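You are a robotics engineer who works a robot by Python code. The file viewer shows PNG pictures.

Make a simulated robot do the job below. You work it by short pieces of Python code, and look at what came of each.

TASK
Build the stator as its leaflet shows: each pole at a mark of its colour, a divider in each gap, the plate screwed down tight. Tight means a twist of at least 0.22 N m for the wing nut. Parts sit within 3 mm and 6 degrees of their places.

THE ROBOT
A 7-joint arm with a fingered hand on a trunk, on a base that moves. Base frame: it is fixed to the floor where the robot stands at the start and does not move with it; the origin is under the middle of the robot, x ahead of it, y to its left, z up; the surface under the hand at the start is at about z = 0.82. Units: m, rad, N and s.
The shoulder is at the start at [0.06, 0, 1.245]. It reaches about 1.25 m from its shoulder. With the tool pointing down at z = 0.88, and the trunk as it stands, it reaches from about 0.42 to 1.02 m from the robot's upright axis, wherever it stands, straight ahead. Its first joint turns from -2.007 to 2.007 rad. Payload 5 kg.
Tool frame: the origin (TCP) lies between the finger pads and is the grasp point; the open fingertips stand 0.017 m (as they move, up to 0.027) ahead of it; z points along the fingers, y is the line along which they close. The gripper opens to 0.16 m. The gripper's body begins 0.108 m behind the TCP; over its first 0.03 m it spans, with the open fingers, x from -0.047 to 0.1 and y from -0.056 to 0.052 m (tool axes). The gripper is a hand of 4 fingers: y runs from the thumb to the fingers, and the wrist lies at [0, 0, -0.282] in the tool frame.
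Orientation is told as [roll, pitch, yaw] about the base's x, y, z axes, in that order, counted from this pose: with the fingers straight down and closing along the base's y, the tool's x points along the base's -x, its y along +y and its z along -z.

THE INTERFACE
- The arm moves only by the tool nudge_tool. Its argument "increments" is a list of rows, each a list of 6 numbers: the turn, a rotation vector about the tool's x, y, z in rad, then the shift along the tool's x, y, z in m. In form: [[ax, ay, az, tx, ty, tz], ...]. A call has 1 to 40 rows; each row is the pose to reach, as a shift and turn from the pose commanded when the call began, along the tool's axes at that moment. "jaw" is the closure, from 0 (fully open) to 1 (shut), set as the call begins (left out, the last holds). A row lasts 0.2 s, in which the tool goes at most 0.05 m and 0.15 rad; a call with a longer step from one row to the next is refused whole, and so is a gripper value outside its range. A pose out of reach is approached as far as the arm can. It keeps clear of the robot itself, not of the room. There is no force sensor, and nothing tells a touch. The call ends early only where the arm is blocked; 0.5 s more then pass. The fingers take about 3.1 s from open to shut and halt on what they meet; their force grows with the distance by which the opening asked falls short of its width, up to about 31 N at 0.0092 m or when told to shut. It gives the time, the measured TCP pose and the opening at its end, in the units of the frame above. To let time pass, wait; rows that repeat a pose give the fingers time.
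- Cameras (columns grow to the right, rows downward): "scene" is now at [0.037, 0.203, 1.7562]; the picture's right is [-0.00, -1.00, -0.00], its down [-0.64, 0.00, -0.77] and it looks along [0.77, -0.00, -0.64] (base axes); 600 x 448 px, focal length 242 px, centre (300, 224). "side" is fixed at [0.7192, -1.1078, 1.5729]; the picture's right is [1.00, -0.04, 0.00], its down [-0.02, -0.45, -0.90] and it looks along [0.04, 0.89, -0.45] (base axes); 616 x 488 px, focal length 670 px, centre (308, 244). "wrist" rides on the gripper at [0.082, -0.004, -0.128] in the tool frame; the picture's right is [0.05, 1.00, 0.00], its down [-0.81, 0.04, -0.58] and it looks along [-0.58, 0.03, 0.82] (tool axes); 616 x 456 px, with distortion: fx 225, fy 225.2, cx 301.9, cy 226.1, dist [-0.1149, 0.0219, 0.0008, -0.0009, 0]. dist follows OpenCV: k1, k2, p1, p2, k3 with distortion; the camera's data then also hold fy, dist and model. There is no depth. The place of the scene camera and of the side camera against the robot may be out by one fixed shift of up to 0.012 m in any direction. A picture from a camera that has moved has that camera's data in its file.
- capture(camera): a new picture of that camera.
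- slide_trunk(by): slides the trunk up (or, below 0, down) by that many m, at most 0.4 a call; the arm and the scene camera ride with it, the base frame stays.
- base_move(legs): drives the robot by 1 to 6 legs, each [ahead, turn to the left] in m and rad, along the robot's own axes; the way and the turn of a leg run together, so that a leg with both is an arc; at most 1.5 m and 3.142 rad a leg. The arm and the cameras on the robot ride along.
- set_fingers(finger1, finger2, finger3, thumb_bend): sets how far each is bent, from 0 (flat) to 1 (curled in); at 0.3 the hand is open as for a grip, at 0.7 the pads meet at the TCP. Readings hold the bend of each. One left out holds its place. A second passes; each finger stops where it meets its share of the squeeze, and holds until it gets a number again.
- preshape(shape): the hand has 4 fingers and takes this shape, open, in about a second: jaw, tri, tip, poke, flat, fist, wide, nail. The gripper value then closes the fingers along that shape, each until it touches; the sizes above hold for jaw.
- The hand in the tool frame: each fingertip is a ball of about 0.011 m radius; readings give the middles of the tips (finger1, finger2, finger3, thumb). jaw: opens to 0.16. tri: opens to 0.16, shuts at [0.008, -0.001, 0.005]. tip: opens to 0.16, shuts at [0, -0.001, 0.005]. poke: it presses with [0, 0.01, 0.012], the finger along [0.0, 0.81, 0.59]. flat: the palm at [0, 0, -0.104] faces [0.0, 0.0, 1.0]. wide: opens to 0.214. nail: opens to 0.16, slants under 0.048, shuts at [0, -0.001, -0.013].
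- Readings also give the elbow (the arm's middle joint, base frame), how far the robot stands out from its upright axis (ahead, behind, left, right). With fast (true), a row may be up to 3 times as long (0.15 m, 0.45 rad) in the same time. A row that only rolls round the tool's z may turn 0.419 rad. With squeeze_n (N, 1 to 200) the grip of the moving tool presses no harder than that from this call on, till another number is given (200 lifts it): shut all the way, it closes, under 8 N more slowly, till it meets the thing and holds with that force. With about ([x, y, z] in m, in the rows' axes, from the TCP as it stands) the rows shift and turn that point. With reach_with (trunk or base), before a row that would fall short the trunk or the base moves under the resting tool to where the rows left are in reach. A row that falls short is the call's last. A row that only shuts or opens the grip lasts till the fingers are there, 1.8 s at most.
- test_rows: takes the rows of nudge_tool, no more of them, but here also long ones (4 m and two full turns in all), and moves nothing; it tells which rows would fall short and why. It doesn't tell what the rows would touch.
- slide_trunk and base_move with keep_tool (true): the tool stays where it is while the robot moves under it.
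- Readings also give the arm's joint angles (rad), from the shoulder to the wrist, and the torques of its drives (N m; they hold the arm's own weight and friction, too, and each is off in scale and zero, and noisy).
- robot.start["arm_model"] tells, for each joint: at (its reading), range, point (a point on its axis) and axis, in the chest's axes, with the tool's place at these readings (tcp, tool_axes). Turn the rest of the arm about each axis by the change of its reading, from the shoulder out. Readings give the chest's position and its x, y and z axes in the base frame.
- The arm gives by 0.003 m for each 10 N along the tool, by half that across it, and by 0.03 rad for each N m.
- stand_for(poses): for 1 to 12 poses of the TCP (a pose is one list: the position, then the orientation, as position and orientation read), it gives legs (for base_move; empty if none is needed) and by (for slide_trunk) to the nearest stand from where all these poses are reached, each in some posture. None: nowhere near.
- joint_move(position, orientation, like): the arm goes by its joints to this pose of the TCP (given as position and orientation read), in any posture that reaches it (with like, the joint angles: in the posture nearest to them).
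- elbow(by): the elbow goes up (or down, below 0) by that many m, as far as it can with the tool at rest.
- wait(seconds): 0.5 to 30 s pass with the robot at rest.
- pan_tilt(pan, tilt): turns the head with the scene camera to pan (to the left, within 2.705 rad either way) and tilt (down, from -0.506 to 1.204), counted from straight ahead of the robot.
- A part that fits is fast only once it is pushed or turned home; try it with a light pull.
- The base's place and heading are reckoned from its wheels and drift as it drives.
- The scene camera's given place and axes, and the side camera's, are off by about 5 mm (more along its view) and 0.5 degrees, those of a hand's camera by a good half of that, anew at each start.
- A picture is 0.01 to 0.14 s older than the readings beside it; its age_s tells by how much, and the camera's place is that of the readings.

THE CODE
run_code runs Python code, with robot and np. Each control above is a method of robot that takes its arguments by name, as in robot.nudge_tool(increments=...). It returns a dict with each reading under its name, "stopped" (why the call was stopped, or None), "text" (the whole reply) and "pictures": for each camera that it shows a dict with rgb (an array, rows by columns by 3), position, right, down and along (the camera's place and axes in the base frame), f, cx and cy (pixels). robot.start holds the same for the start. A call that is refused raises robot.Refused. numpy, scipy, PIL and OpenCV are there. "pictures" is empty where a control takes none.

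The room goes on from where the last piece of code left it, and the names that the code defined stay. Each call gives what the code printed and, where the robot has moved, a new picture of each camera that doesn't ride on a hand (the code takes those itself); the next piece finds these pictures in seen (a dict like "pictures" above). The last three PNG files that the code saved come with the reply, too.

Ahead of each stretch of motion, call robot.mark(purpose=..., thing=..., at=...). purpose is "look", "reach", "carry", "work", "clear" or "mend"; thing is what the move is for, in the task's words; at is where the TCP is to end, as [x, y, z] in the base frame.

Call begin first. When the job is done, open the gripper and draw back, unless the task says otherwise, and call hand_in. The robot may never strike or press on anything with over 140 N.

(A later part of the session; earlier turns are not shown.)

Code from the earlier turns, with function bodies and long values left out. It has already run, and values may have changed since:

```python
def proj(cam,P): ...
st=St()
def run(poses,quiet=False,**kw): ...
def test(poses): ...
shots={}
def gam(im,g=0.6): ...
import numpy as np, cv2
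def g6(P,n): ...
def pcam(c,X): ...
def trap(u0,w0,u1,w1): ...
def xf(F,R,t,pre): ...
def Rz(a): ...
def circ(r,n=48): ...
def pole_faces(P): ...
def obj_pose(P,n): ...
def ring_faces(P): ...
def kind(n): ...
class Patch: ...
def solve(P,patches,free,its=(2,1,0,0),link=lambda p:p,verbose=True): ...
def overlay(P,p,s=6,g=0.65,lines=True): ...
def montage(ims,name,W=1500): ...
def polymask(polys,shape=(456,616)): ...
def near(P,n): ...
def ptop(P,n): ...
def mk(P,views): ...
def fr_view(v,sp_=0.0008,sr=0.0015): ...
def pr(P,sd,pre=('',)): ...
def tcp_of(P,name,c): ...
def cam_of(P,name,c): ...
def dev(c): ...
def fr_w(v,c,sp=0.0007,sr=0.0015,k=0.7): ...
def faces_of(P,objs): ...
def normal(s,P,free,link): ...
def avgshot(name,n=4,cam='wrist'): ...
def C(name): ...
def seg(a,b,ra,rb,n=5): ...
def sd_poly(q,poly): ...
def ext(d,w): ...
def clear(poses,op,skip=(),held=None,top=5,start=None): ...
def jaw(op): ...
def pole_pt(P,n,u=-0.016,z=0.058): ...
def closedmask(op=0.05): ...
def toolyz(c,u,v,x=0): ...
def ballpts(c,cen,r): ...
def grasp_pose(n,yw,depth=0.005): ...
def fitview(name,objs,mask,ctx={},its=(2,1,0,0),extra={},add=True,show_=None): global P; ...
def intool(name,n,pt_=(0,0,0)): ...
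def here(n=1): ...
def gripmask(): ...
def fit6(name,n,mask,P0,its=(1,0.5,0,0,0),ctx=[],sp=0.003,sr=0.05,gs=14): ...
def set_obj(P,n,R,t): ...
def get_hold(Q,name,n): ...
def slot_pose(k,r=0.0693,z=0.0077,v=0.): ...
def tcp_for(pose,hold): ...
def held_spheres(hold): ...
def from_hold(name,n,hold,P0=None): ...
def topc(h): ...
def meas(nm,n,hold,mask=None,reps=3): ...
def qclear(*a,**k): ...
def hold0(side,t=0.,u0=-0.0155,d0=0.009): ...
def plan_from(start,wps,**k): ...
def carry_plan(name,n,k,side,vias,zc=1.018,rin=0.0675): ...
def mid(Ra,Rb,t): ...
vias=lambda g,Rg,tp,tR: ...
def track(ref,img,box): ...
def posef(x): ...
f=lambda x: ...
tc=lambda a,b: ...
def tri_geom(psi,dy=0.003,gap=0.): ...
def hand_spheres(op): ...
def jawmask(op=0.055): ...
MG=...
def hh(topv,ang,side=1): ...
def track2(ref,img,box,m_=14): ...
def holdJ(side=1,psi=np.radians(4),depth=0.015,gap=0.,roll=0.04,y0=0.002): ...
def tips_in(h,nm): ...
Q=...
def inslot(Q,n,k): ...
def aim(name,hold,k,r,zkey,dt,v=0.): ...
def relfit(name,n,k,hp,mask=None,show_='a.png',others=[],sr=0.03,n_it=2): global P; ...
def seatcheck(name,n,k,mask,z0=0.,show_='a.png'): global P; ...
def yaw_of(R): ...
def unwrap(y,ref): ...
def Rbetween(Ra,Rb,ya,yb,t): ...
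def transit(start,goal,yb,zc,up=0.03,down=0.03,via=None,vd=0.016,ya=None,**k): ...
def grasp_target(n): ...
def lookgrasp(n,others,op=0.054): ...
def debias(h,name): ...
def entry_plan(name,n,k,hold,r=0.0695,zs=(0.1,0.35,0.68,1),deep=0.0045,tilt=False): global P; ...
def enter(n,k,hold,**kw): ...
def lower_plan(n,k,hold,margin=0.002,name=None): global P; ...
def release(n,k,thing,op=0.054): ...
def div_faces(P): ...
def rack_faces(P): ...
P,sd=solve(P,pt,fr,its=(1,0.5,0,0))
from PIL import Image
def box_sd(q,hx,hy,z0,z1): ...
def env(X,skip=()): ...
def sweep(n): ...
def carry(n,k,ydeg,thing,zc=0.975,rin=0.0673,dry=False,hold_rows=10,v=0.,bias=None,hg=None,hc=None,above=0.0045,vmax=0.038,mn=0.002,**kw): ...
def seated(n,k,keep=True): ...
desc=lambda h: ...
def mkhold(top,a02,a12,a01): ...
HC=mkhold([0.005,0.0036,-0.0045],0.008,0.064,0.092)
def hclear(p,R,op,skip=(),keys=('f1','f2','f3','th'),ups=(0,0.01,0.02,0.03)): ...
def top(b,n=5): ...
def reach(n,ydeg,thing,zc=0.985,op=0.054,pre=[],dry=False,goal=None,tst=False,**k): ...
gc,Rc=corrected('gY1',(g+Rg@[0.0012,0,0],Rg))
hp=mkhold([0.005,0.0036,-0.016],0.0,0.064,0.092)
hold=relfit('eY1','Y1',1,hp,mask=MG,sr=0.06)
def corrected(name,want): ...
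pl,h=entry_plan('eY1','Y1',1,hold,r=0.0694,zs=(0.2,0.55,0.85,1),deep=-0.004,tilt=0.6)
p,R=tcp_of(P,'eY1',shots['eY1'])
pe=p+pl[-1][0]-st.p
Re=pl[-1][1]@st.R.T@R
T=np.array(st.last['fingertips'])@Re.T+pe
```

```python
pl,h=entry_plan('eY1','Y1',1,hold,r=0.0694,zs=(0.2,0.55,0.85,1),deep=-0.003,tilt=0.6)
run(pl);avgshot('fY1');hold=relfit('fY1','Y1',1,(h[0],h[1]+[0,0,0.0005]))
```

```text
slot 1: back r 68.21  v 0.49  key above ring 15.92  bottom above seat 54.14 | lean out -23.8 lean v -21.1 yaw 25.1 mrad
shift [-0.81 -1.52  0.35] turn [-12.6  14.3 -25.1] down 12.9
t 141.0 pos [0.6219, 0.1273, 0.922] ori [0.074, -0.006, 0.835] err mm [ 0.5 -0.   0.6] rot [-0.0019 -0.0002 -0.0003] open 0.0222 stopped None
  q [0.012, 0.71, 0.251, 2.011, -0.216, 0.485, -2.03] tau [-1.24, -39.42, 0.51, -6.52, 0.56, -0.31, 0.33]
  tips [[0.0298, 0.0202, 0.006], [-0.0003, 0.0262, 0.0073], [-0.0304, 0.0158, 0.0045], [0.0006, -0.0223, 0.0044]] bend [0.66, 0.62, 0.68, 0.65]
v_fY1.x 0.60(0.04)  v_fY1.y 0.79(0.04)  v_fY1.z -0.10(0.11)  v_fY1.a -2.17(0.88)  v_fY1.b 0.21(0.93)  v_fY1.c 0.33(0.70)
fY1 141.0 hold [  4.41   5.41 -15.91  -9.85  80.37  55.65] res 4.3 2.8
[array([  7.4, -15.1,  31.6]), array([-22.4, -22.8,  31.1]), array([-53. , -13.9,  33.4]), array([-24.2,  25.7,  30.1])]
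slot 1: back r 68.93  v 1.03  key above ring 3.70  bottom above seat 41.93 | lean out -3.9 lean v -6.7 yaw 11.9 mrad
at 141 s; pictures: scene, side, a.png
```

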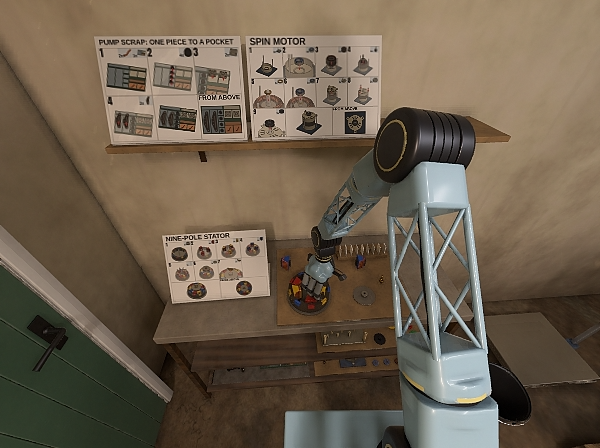

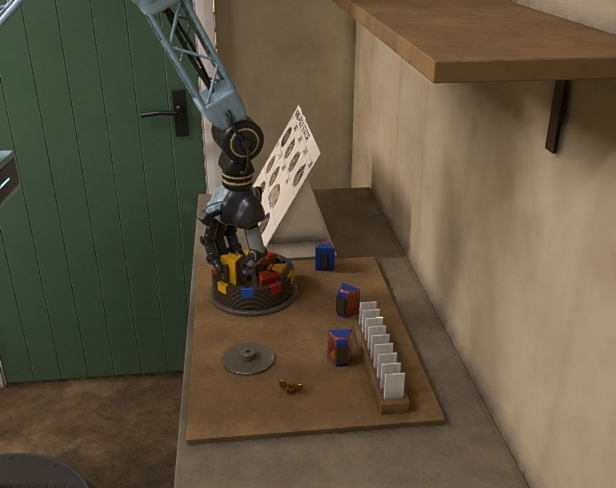

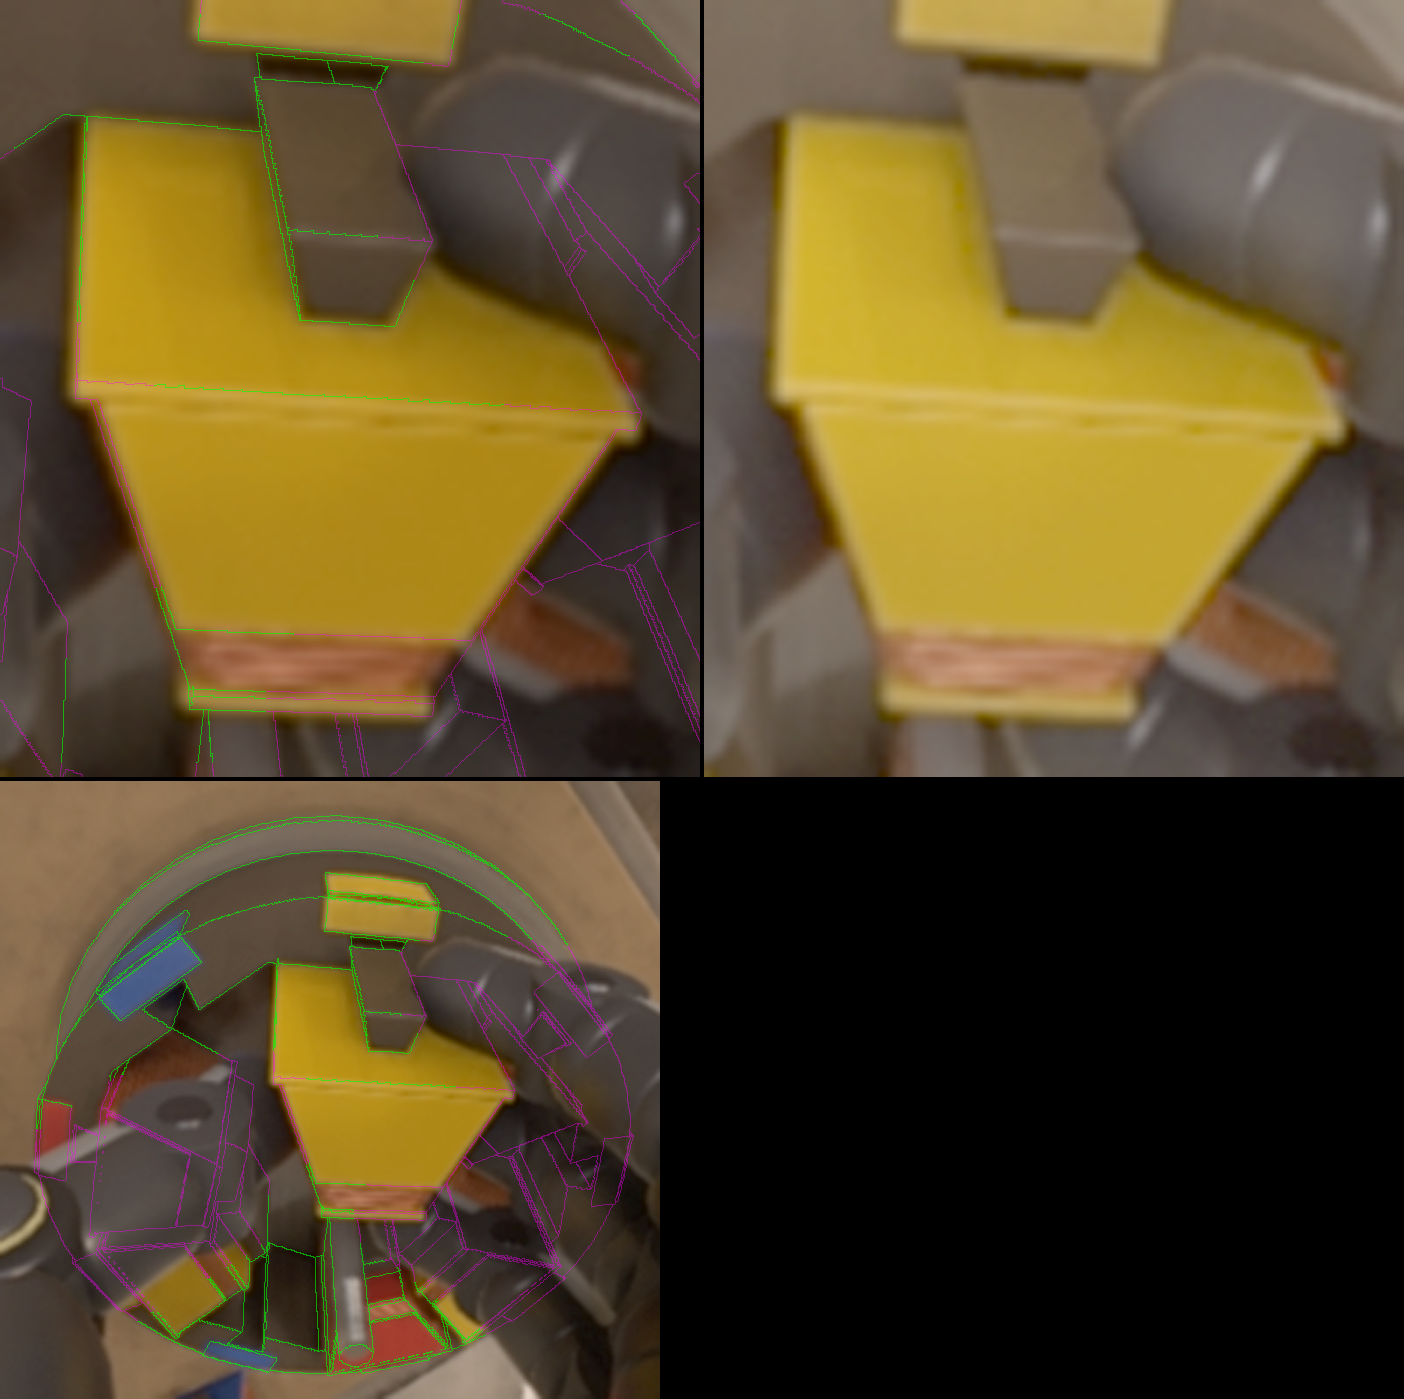

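```python
print(MG.dtype,MG.mean(),MG[450,300],MG[10,300])
c=C('fY1');R,t=obj_pose(P,'Y1');H=P['p.H']
pts=np.array([[0,0.0222,H],[0,-0.0222,H],[-0.0323,-0.0109,H],[-0.0323,0.0109,H],[0,0.0222,0]])@R.T+t
uv=proj(c,pts);print(uv)
m=np.zeros((456,616),np.uint8);cv2.fillConvexPoly(m,cv2.convexHull(uv.round().astype(np.int32)),1);m=cv2.dilate(m,np.ones((7,7),np.uint8))>0
m[:int(uv[1,1])-1,int(uv[1,0])-28:]=False
MD=MG.copy();MD[m]=MG[10,300]
hold=relfit('fY1','Y1',1,hold,mask=MD);print(desc(debias(hold,'fY1')))
```

```text
bool 0.6442419970380496 False True
[[275.3334 200.7989]
 [355.9357 205.475 ]
 [326.118  248.5035]
 [291.5775 247.5004]
 [276.7472 161.4402]]
v_fY1.x 0.60(0.04)  v_fY1.y 0.81(0.04)  v_fY1.z -0.10(0.11)  v_fY1.a -2.70(0.91)  v_fY1.b 0.04(0.96)  v_fY1.c 0.34(0.68)
fY1 141.0 hold [  4.21   5.26 -15.76 -17.86  79.41  62.67] res 4.9 2.9
[array([  7.5, -15. ,  31.6]), array([-22.2, -23. ,  31.3]), array([-52.8, -14.3,  33.8]), array([-24.3,  25.6,  30.3])]
slot 1: back r 69.05  v 0.97  key above ring 3.74  bottom above seat 41.96 | lean out -12.2 lean v -6.8 yaw 4.9 mrad
[  3.62   5.33 -14.64 -17.86  79.41  62.67]
at 141 s; pictures: a.png
```

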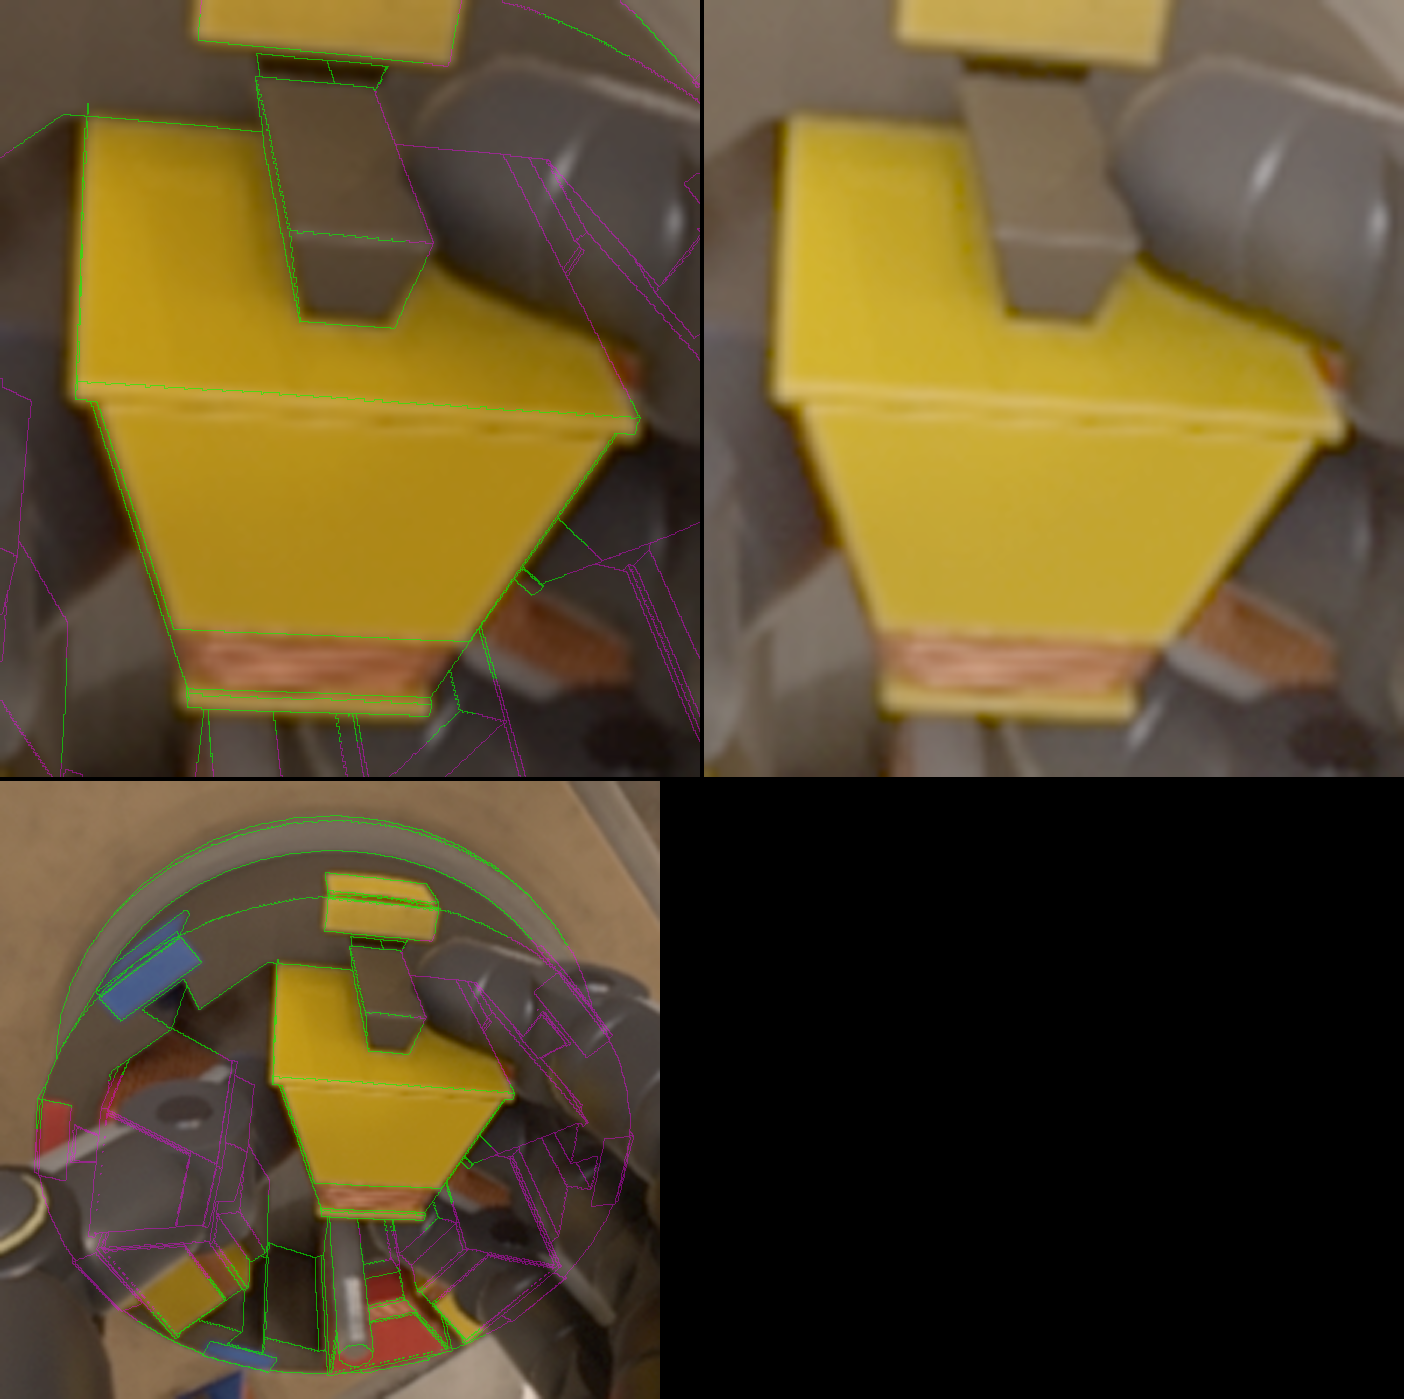

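```python
Rs,_=slot_pose(1,0,0);q=(st.p+Rs@[0.0008,-0.00085,0]-[0,0,0.0015],st.R)
run([q]*2,quiet=True);avgshot('fY1b');hold=relfit('fY1b','Y1',1,hold,mask=MD,show_=None)
```

```text
v_fY1b.x 0.73(0.05)  v_fY1b.y 0.75(0.04)  v_fY1b.z 0.15(0.12)  v_fY1b.a -3.06(0.89)  v_fY1b.b -1.01(0.94)  v_fY1b.c -0.66(0.70)
fY1b 141.5 hold [  4.24   5.18 -15.83 -10.54  80.26  67.17] res 4.9 2.8
[array([  7.7, -15. ,  31.7]), array([-21.9, -23.1,  31.2]), array([-52.6, -14.5,  33.5]), array([-24.3,  25.4,  30.2])]
slot 1: back r 69.49  v 0.26  key above ring 2.37  bottom above seat 40.59 | lean out -4.3 lean v -8.1 yaw -0.6 mrad
at 142 s; pictures: scene, side
```

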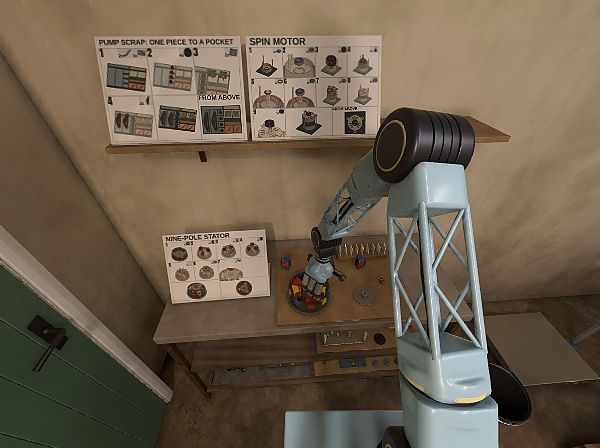

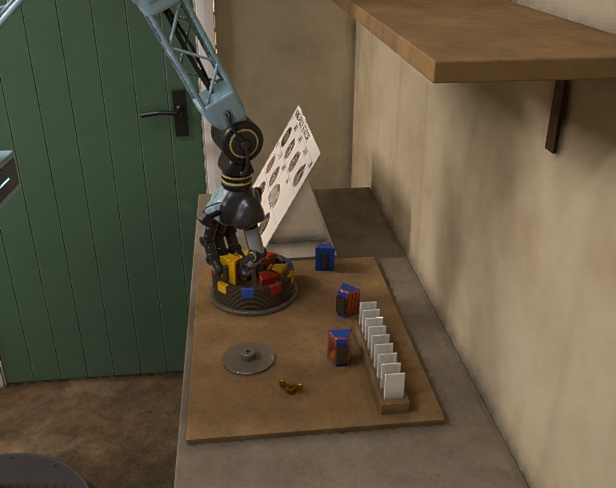

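```python
run(here(5),squeeze_n=1);avgshot('fY1c');Image.fromarray(gam(shots['fY1c']['rgb'])[80:330,180:430]).resize((1000,1000),Image.BICUBIC).save('c.png')
```

```text
t 143.1 pos [0.6209, 0.1286, 0.9188] ori [0.074, -0.006, 0.835] err mm [ 0.7  1.2 -1.1] rot [-0.0019 -0.0002 -0.0003] open 0.0208 stopped None
  q [0.01, 0.712, 0.251, 2.012, -0.216, 0.482, -2.028] tau [-1.21, -37.23, 0.97, -6.42, 0.5, -0.17, 0.27]
  tips [[0.0298, 0.0212, 0.007], [0.0012, 0.0195, 0.0067], [-0.0302, 0.0206, 0.0064], [0.0006, -0.0223, 0.0044]] bend [0.65, 0.65, 0.65, 0.65]
at 143 s; pictures: scene, side, c.png
```

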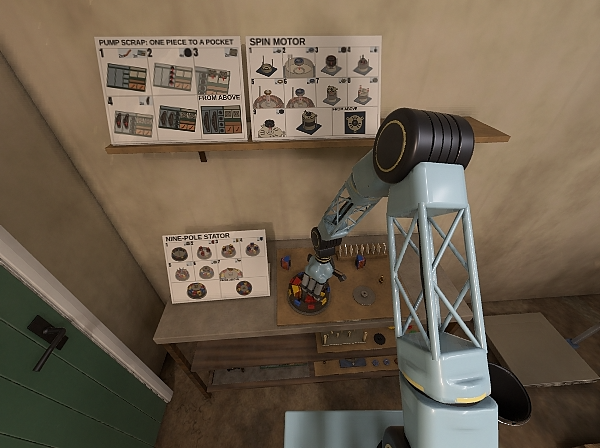

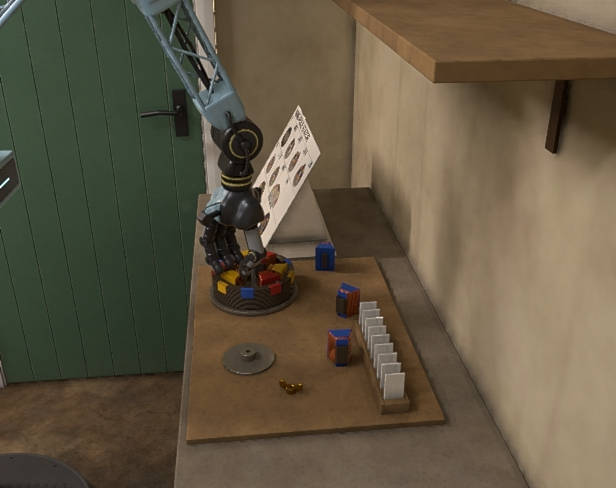

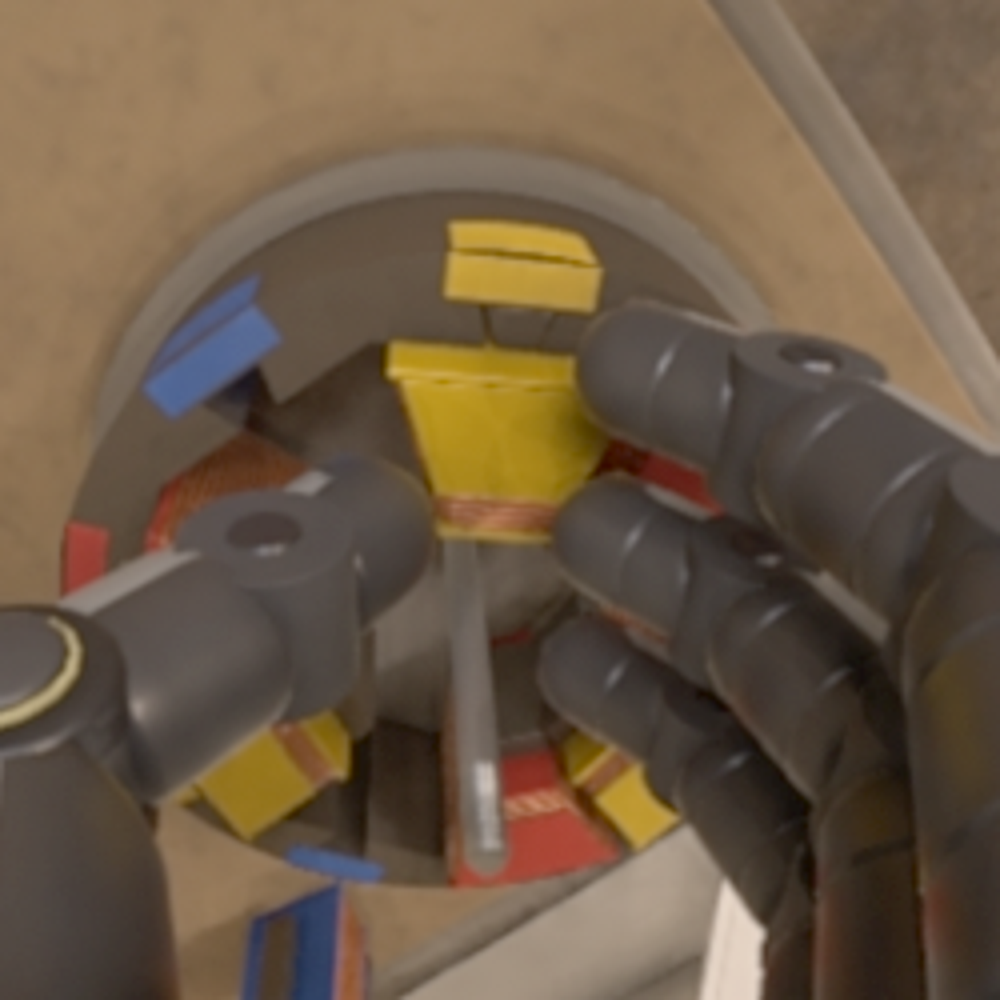

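```python
seatcheck('fY1c','Y1',1,MG,z0=0.0022,show_='b.png');seated('Y1',1)
def reach(n,ydeg,thing,zc=0.985,op=0.054,pre=[],dry=False,goal=None,tst=False,op0=None,rk={},mn=0.002,**k):
    g=goal if goal is not None else grasp_target(n)
    pl,yb=transit(pre[-1] if pre else (st.p,st.R),g,np.radians(ydeg),zc,down=k.pop('down',0.035),**k)
    m=clear(pl,op,top=8,start=pl[0]);print('yaw',np.degrees(yb));pl=pre+pl
    if tst: test(pl)
    if dry or m<mn: return False
    robot.mark(purpose='reach',thing=thing,at=[float(a) for a in g[0]])
    r=run(pl,jaw=jaw(op),**rk);st.yaw=yb;avgshot('g'+n);return True
reach('B1',85,'blue pole',zc=0.985,via=[(0.67,0.115)],dry=True)
reach('B1',85,'blue pole',zc=0.99,dry=True)
```

```text
v_fY1c.x 0.52(0.04)  v_fY1c.y 0.98(0.04)  v_fY1c.z -0.20(0.11)  v_fY1c.a -3.02(0.92)  v_fY1c.b 0.79(0.96)  v_fY1c.c 0.09(0.67)
res [np.float64(2.8)]
slot 1: back r 68.99  v 0.06  key above ring -37.56  bottom above seat 0.67 | lean out 4.7 lean v -14.0 yaw 1.3 mrad
clear: f1-B1 7.2@12, f2-R2 10.1@0, f2-B1 10.4@12, f3-R2 10.6@0, th-B1 10.7@12, body-leaflet 12.2@13, f1-R2 13.5@0, th-R3 13.8@0 | rows 14
yaw 84.71533839124355
clear: f1-B1 7.2@12, f2-R2 9.7@0, f3-R2 10.2@0, f2-B1 10.4@12, th-B1 10.7@12, body-leaflet 12.2@13, f1-R2 13.2@0, th-R3 13.6@0 | rows 14
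yaw 84.71533839124355
at 143 s; pictures: b.png
```

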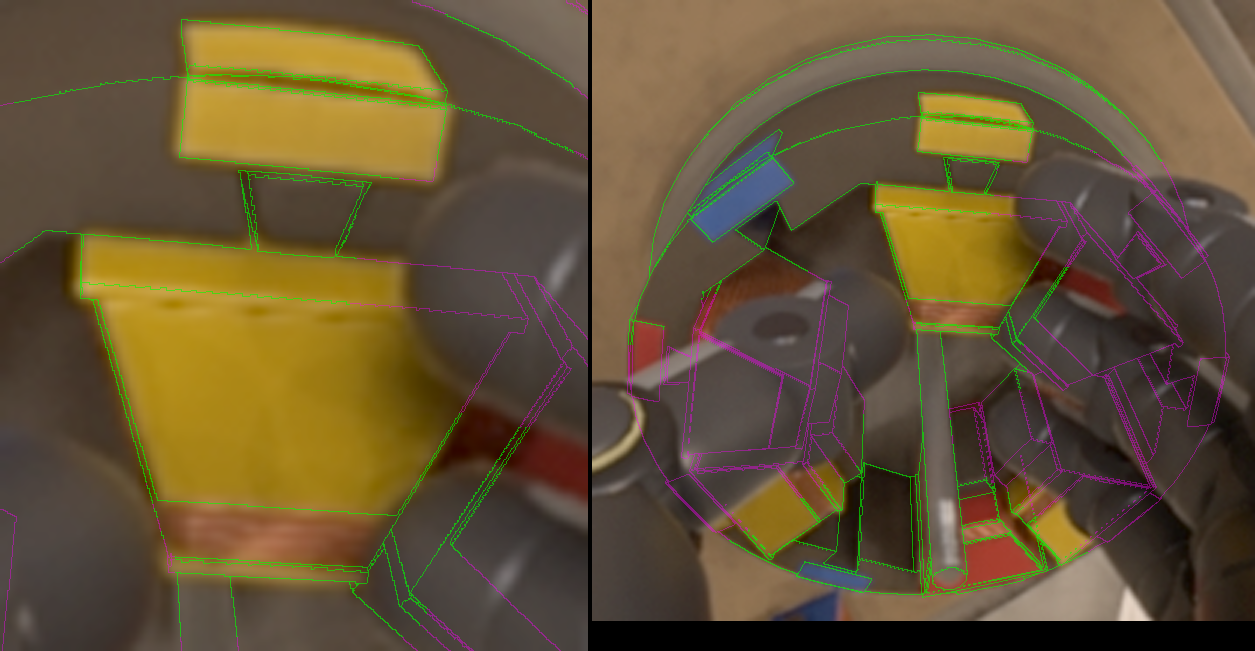

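```python
if reach('B1',85,'blue pole',zc=0.99,rk=dict(squeeze_n=200)): lookgrasp('B1',['ring'])
Q0=dict(P);Q,sd,p=fit6('gB1','B2',jawmask(0.054),P,sp=0.003,sr=0.03,its=(2,1,0.5,0));print([round((Q['B2.'+k]-P.get('B2.'+k,0))*1e3,1) for k in 'xyzabc']);montage([overlay(P,p,6),overlay(Q,p,6)],'b.png')
```

```text
clear: f1-B1 7.2@12, f2-R2 9.7@0, f3-R2 10.2@0, f2-B1 10.4@12, th-B1 10.7@12, body-leaflet 12.2@13, f1-R2 13.2@0, th-R3 13.6@0 | rows 14
yaw 84.71533839124355
t 146.3 pos [0.8157, 0.2768, 0.8843] ori [0.069, 0.007, 1.476] err mm [1.4 1.5 0.3] rot [-0.0021 -0.0007 -0.0026] open 0.0543 stopped None
  q [-0.126, 1.1, 0.386, 1.265, -0.407, 0.918, -2.461] tau [-0.76, -52.43, 4.23, -9.21, 0.46, -0.13, 0.36]
  tips [[0.029, 0.0379, 0.0067], [0.0003, 0.0364, 0.0058], [-0.0299, 0.0383, 0.0064], [0.0002, -0.0389, 0.0036]] bend [0.57, 0.57, 0.57, 0.57]
v_gB1.x 1.07(0.10)  v_gB1.y 1.33(0.08)  v_gB1.z 1.34(0.15)  v_gB1.a -1.41(0.63)  v_gB1.b -4.63(0.69)  v_gB1.c -2.87(0.59)  B1.x 812.64(0.10)  B1.y 254.05(0.12)  B1.c -1707.09(3.56)
res [np.float64(3.2), np.float64(3.6)]
[ 4.08  0.01 -2.7   5.96 65.1  41.15]
[np.float64(0.0), np.float64(0.0), np.float64(0.0), np.float64(0.0), np.float64(0.0), np.float64(0.0)]
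Traceback (most recent call last):
  File "code104", line 2, in <module>
    Q0=dict(P);Q,sd,p=fit6('gB1','B2',jawmask(0.054),P,sp=0.003,sr=0.03,its=(2,1,0.5,0));print([round((Q['B2.'+k]-P.get('B2.'+k,0))*1e3,1) for k in 'xyzabc']);montage([overlay(P,p,6),overlay(Q,p,6)],'b.png')
                                                                                                                                                                        ~~~~~~~^^^^^^^
AttributeError: 'Patch' object has no attribute 'h'
at 146 s; pictures: scene, side, a.png
```

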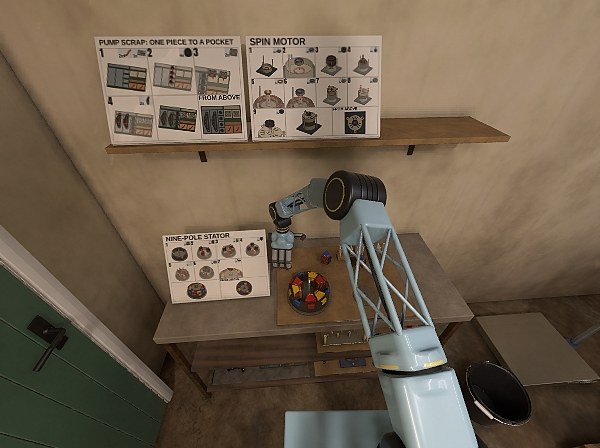

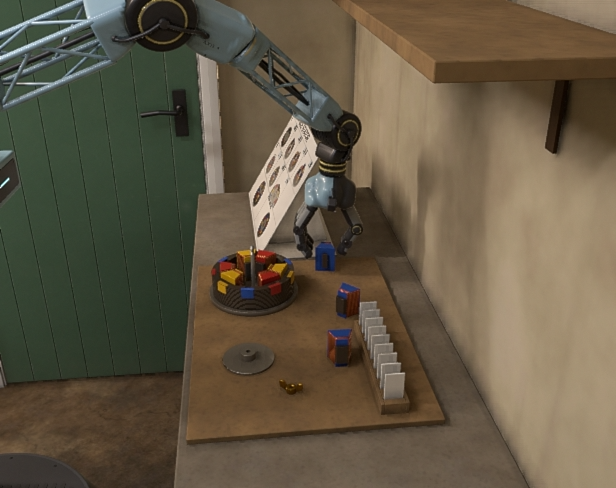

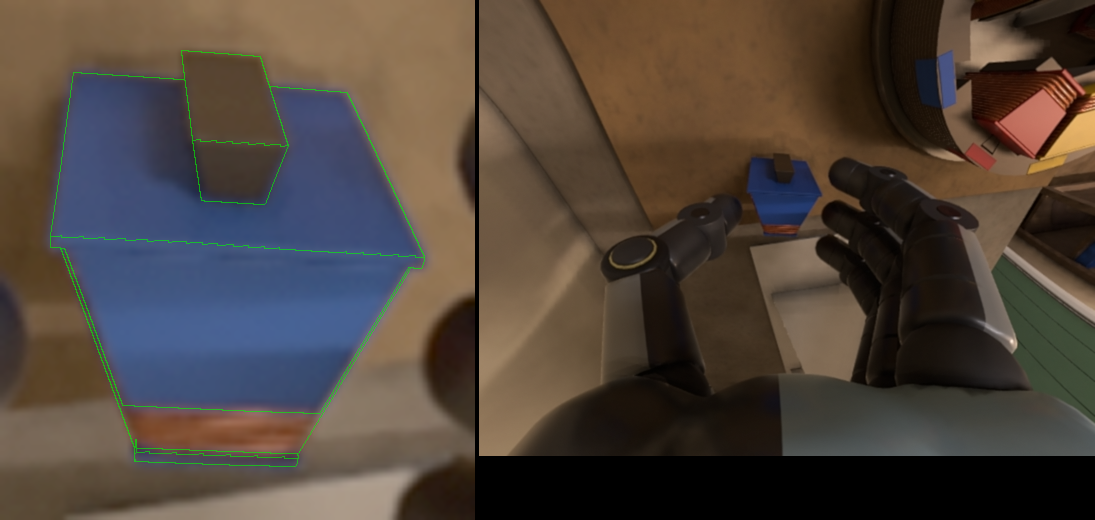

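```python
if carry('B1',2,89,'blue pole',zc=0.988,via=[(0.70,0.125)],bias=[0.0004,0.001,0.0],mn=0.0035): hold=relfit('eB1','B1',2,HC)
```

```text
clear: held-R3 4.5@11, held-Y1 4.9@11, f3-stud 9.8@10, held-ring 12.1@11, body-leaflet 13.3@0, held-stud 18.1@9, f3-leaflet 25.4@0, held-R2 28.0@11 | rows 12
clear: f3-stud 8.5@0, th-R3 13.0@1, f2-Y1 15.2@1 | rows 2
yaw 89.29276985560985 rows 14
t 151.6 pos [0.651, 0.118, 0.934] ori [0.065, 0.006, 1.555] err mm [ 1.6 -0.3  0.3] rot [ 0.002   0.0011 -0.0035] open 0.0222 stopped None
  q [0.105, 0.747, 0.38, 1.925, -0.436, 0.62, -2.566] tau [-1.44, -40.77, 3.05, -6.81, 0.43, -0.15, 0.37]
  tips [[0.0299, 0.0186, 0.0062], [0.0004, 0.0262, 0.0071], [-0.0302, 0.0157, 0.0039], [-0.0003, -0.0221, 0.0041]] bend [0.66, 0.62, 0.68, 0.65]
v_eB1.x 0.51(0.07)  v_eB1.y 0.36(0.06)  v_eB1.z 0.24(0.11)  v_eB1.a -0.81(0.81)  v_eB1.b 3.91(1.03)  v_eB1.c -1.99(0.77)
eB1 151.6 hold [ 5.17  3.63 -5.37 22.24 84.69 89.71] res 3.5 2.8
[array([  7.6, -13.6,  42.8]), array([-21.1, -23.9,  41.9]), array([-52.6, -15.9,  43.5]), array([-26.1,  24.3,  40.8])]
slot 2: back r 67.44  v 0.91  key above ring 5.31  bottom above seat 43.53 | lean out 14.9 lean v -15.7 yaw 1.0 mrad
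at 152 s; pictures: scene, side, a.png
```

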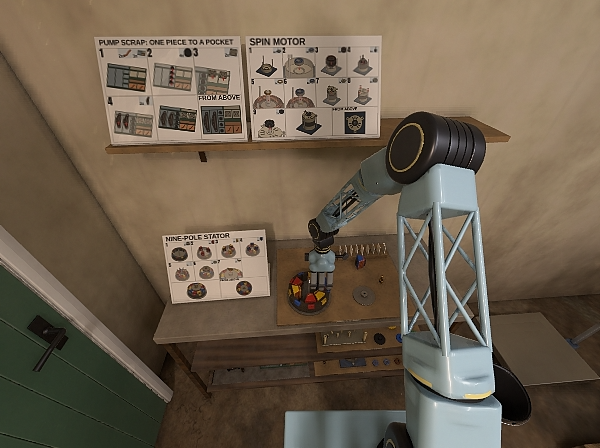

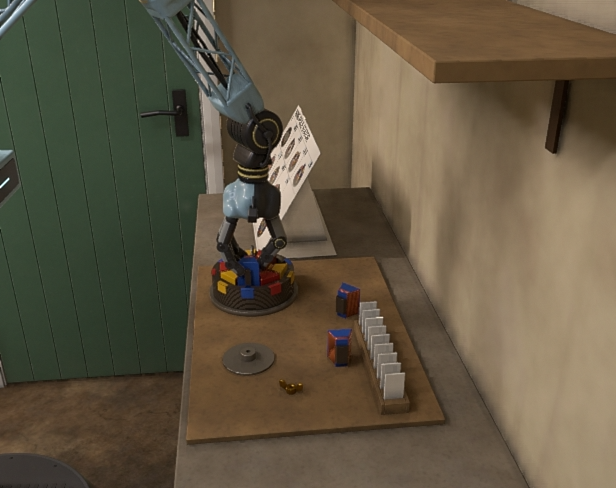

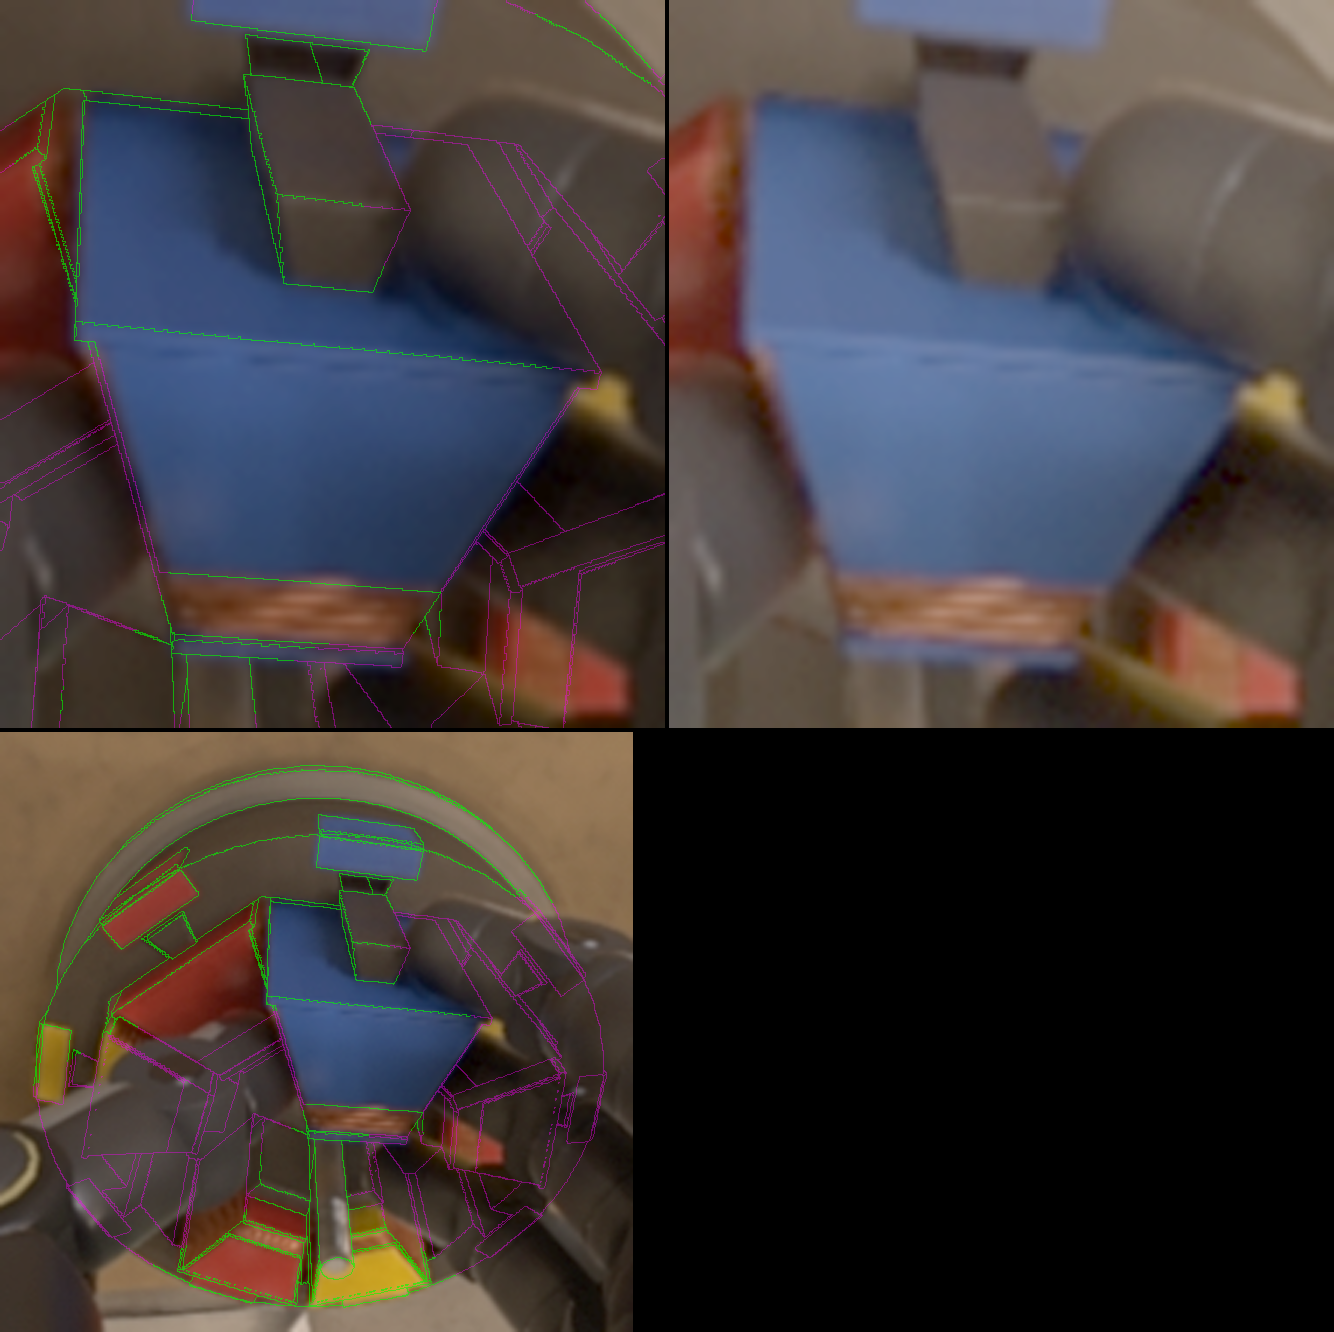

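```python
hold=enter('B1',2,hold,r=0.0693);lp=lower_plan('B1',2,hold)
```

```text
slot 2: back r 66.86  v 0.71  key above ring 4.16  bottom above seat 42.39 | lean out 14.9 lean v -15.7 yaw 1.0 mrad
shift [-0.96 -2.36  0.  ] turn [-0. -0. -0.] down 8.7
t 152.7 pos [0.65, 0.1158, 0.9245] ori [0.065, 0.006, 1.555] err mm [ 1.5 -0.1 -0.5] rot [ 0.002   0.0011 -0.0035] open 0.0222 stopped None
  q [0.101, 0.761, 0.372, 1.925, -0.445, 0.606, -2.56] tau [-1.18, -41.12, 3.15, -6.83, 0.32, -0.13, 0.37]
  tips [[0.0299, 0.0186, 0.0062], [0.0004, 0.0262, 0.0071], [-0.0302, 0.0157, 0.0039], [-0.0003, -0.0221, 0.0041]] bend [0.66, 0.62, 0.68, 0.64]
v_fB1.x 1.08(0.06)  v_fB1.y 0.94(0.05)  v_fB1.z -0.15(0.11)  v_fB1.a -1.57(0.80)  v_fB1.b 3.20(0.92)  v_fB1.c -2.60(0.82)
fB1 152.7 hold [ 4.75  3.55 -4.88 44.38 89.21 91.87] res 3.4 2.6
[array([  8.2, -13.6,  44. ]), array([-20.4, -23.9,  42.4]), array([-51.9, -16. ,  43.3]), array([-25.5,  24.2,  41.1])]
slot 2: back r 67.91  v 0.79  key above ring -4.71  bottom above seat 33.52 | lean out 36.7 lean v -19.1 yaw -1.3 mrad
shift [-0.37 -0.65  0.  ] down 0.002 limited by R3 left to slide 29.3
at 153 s; pictures: scene, side, a.png
```

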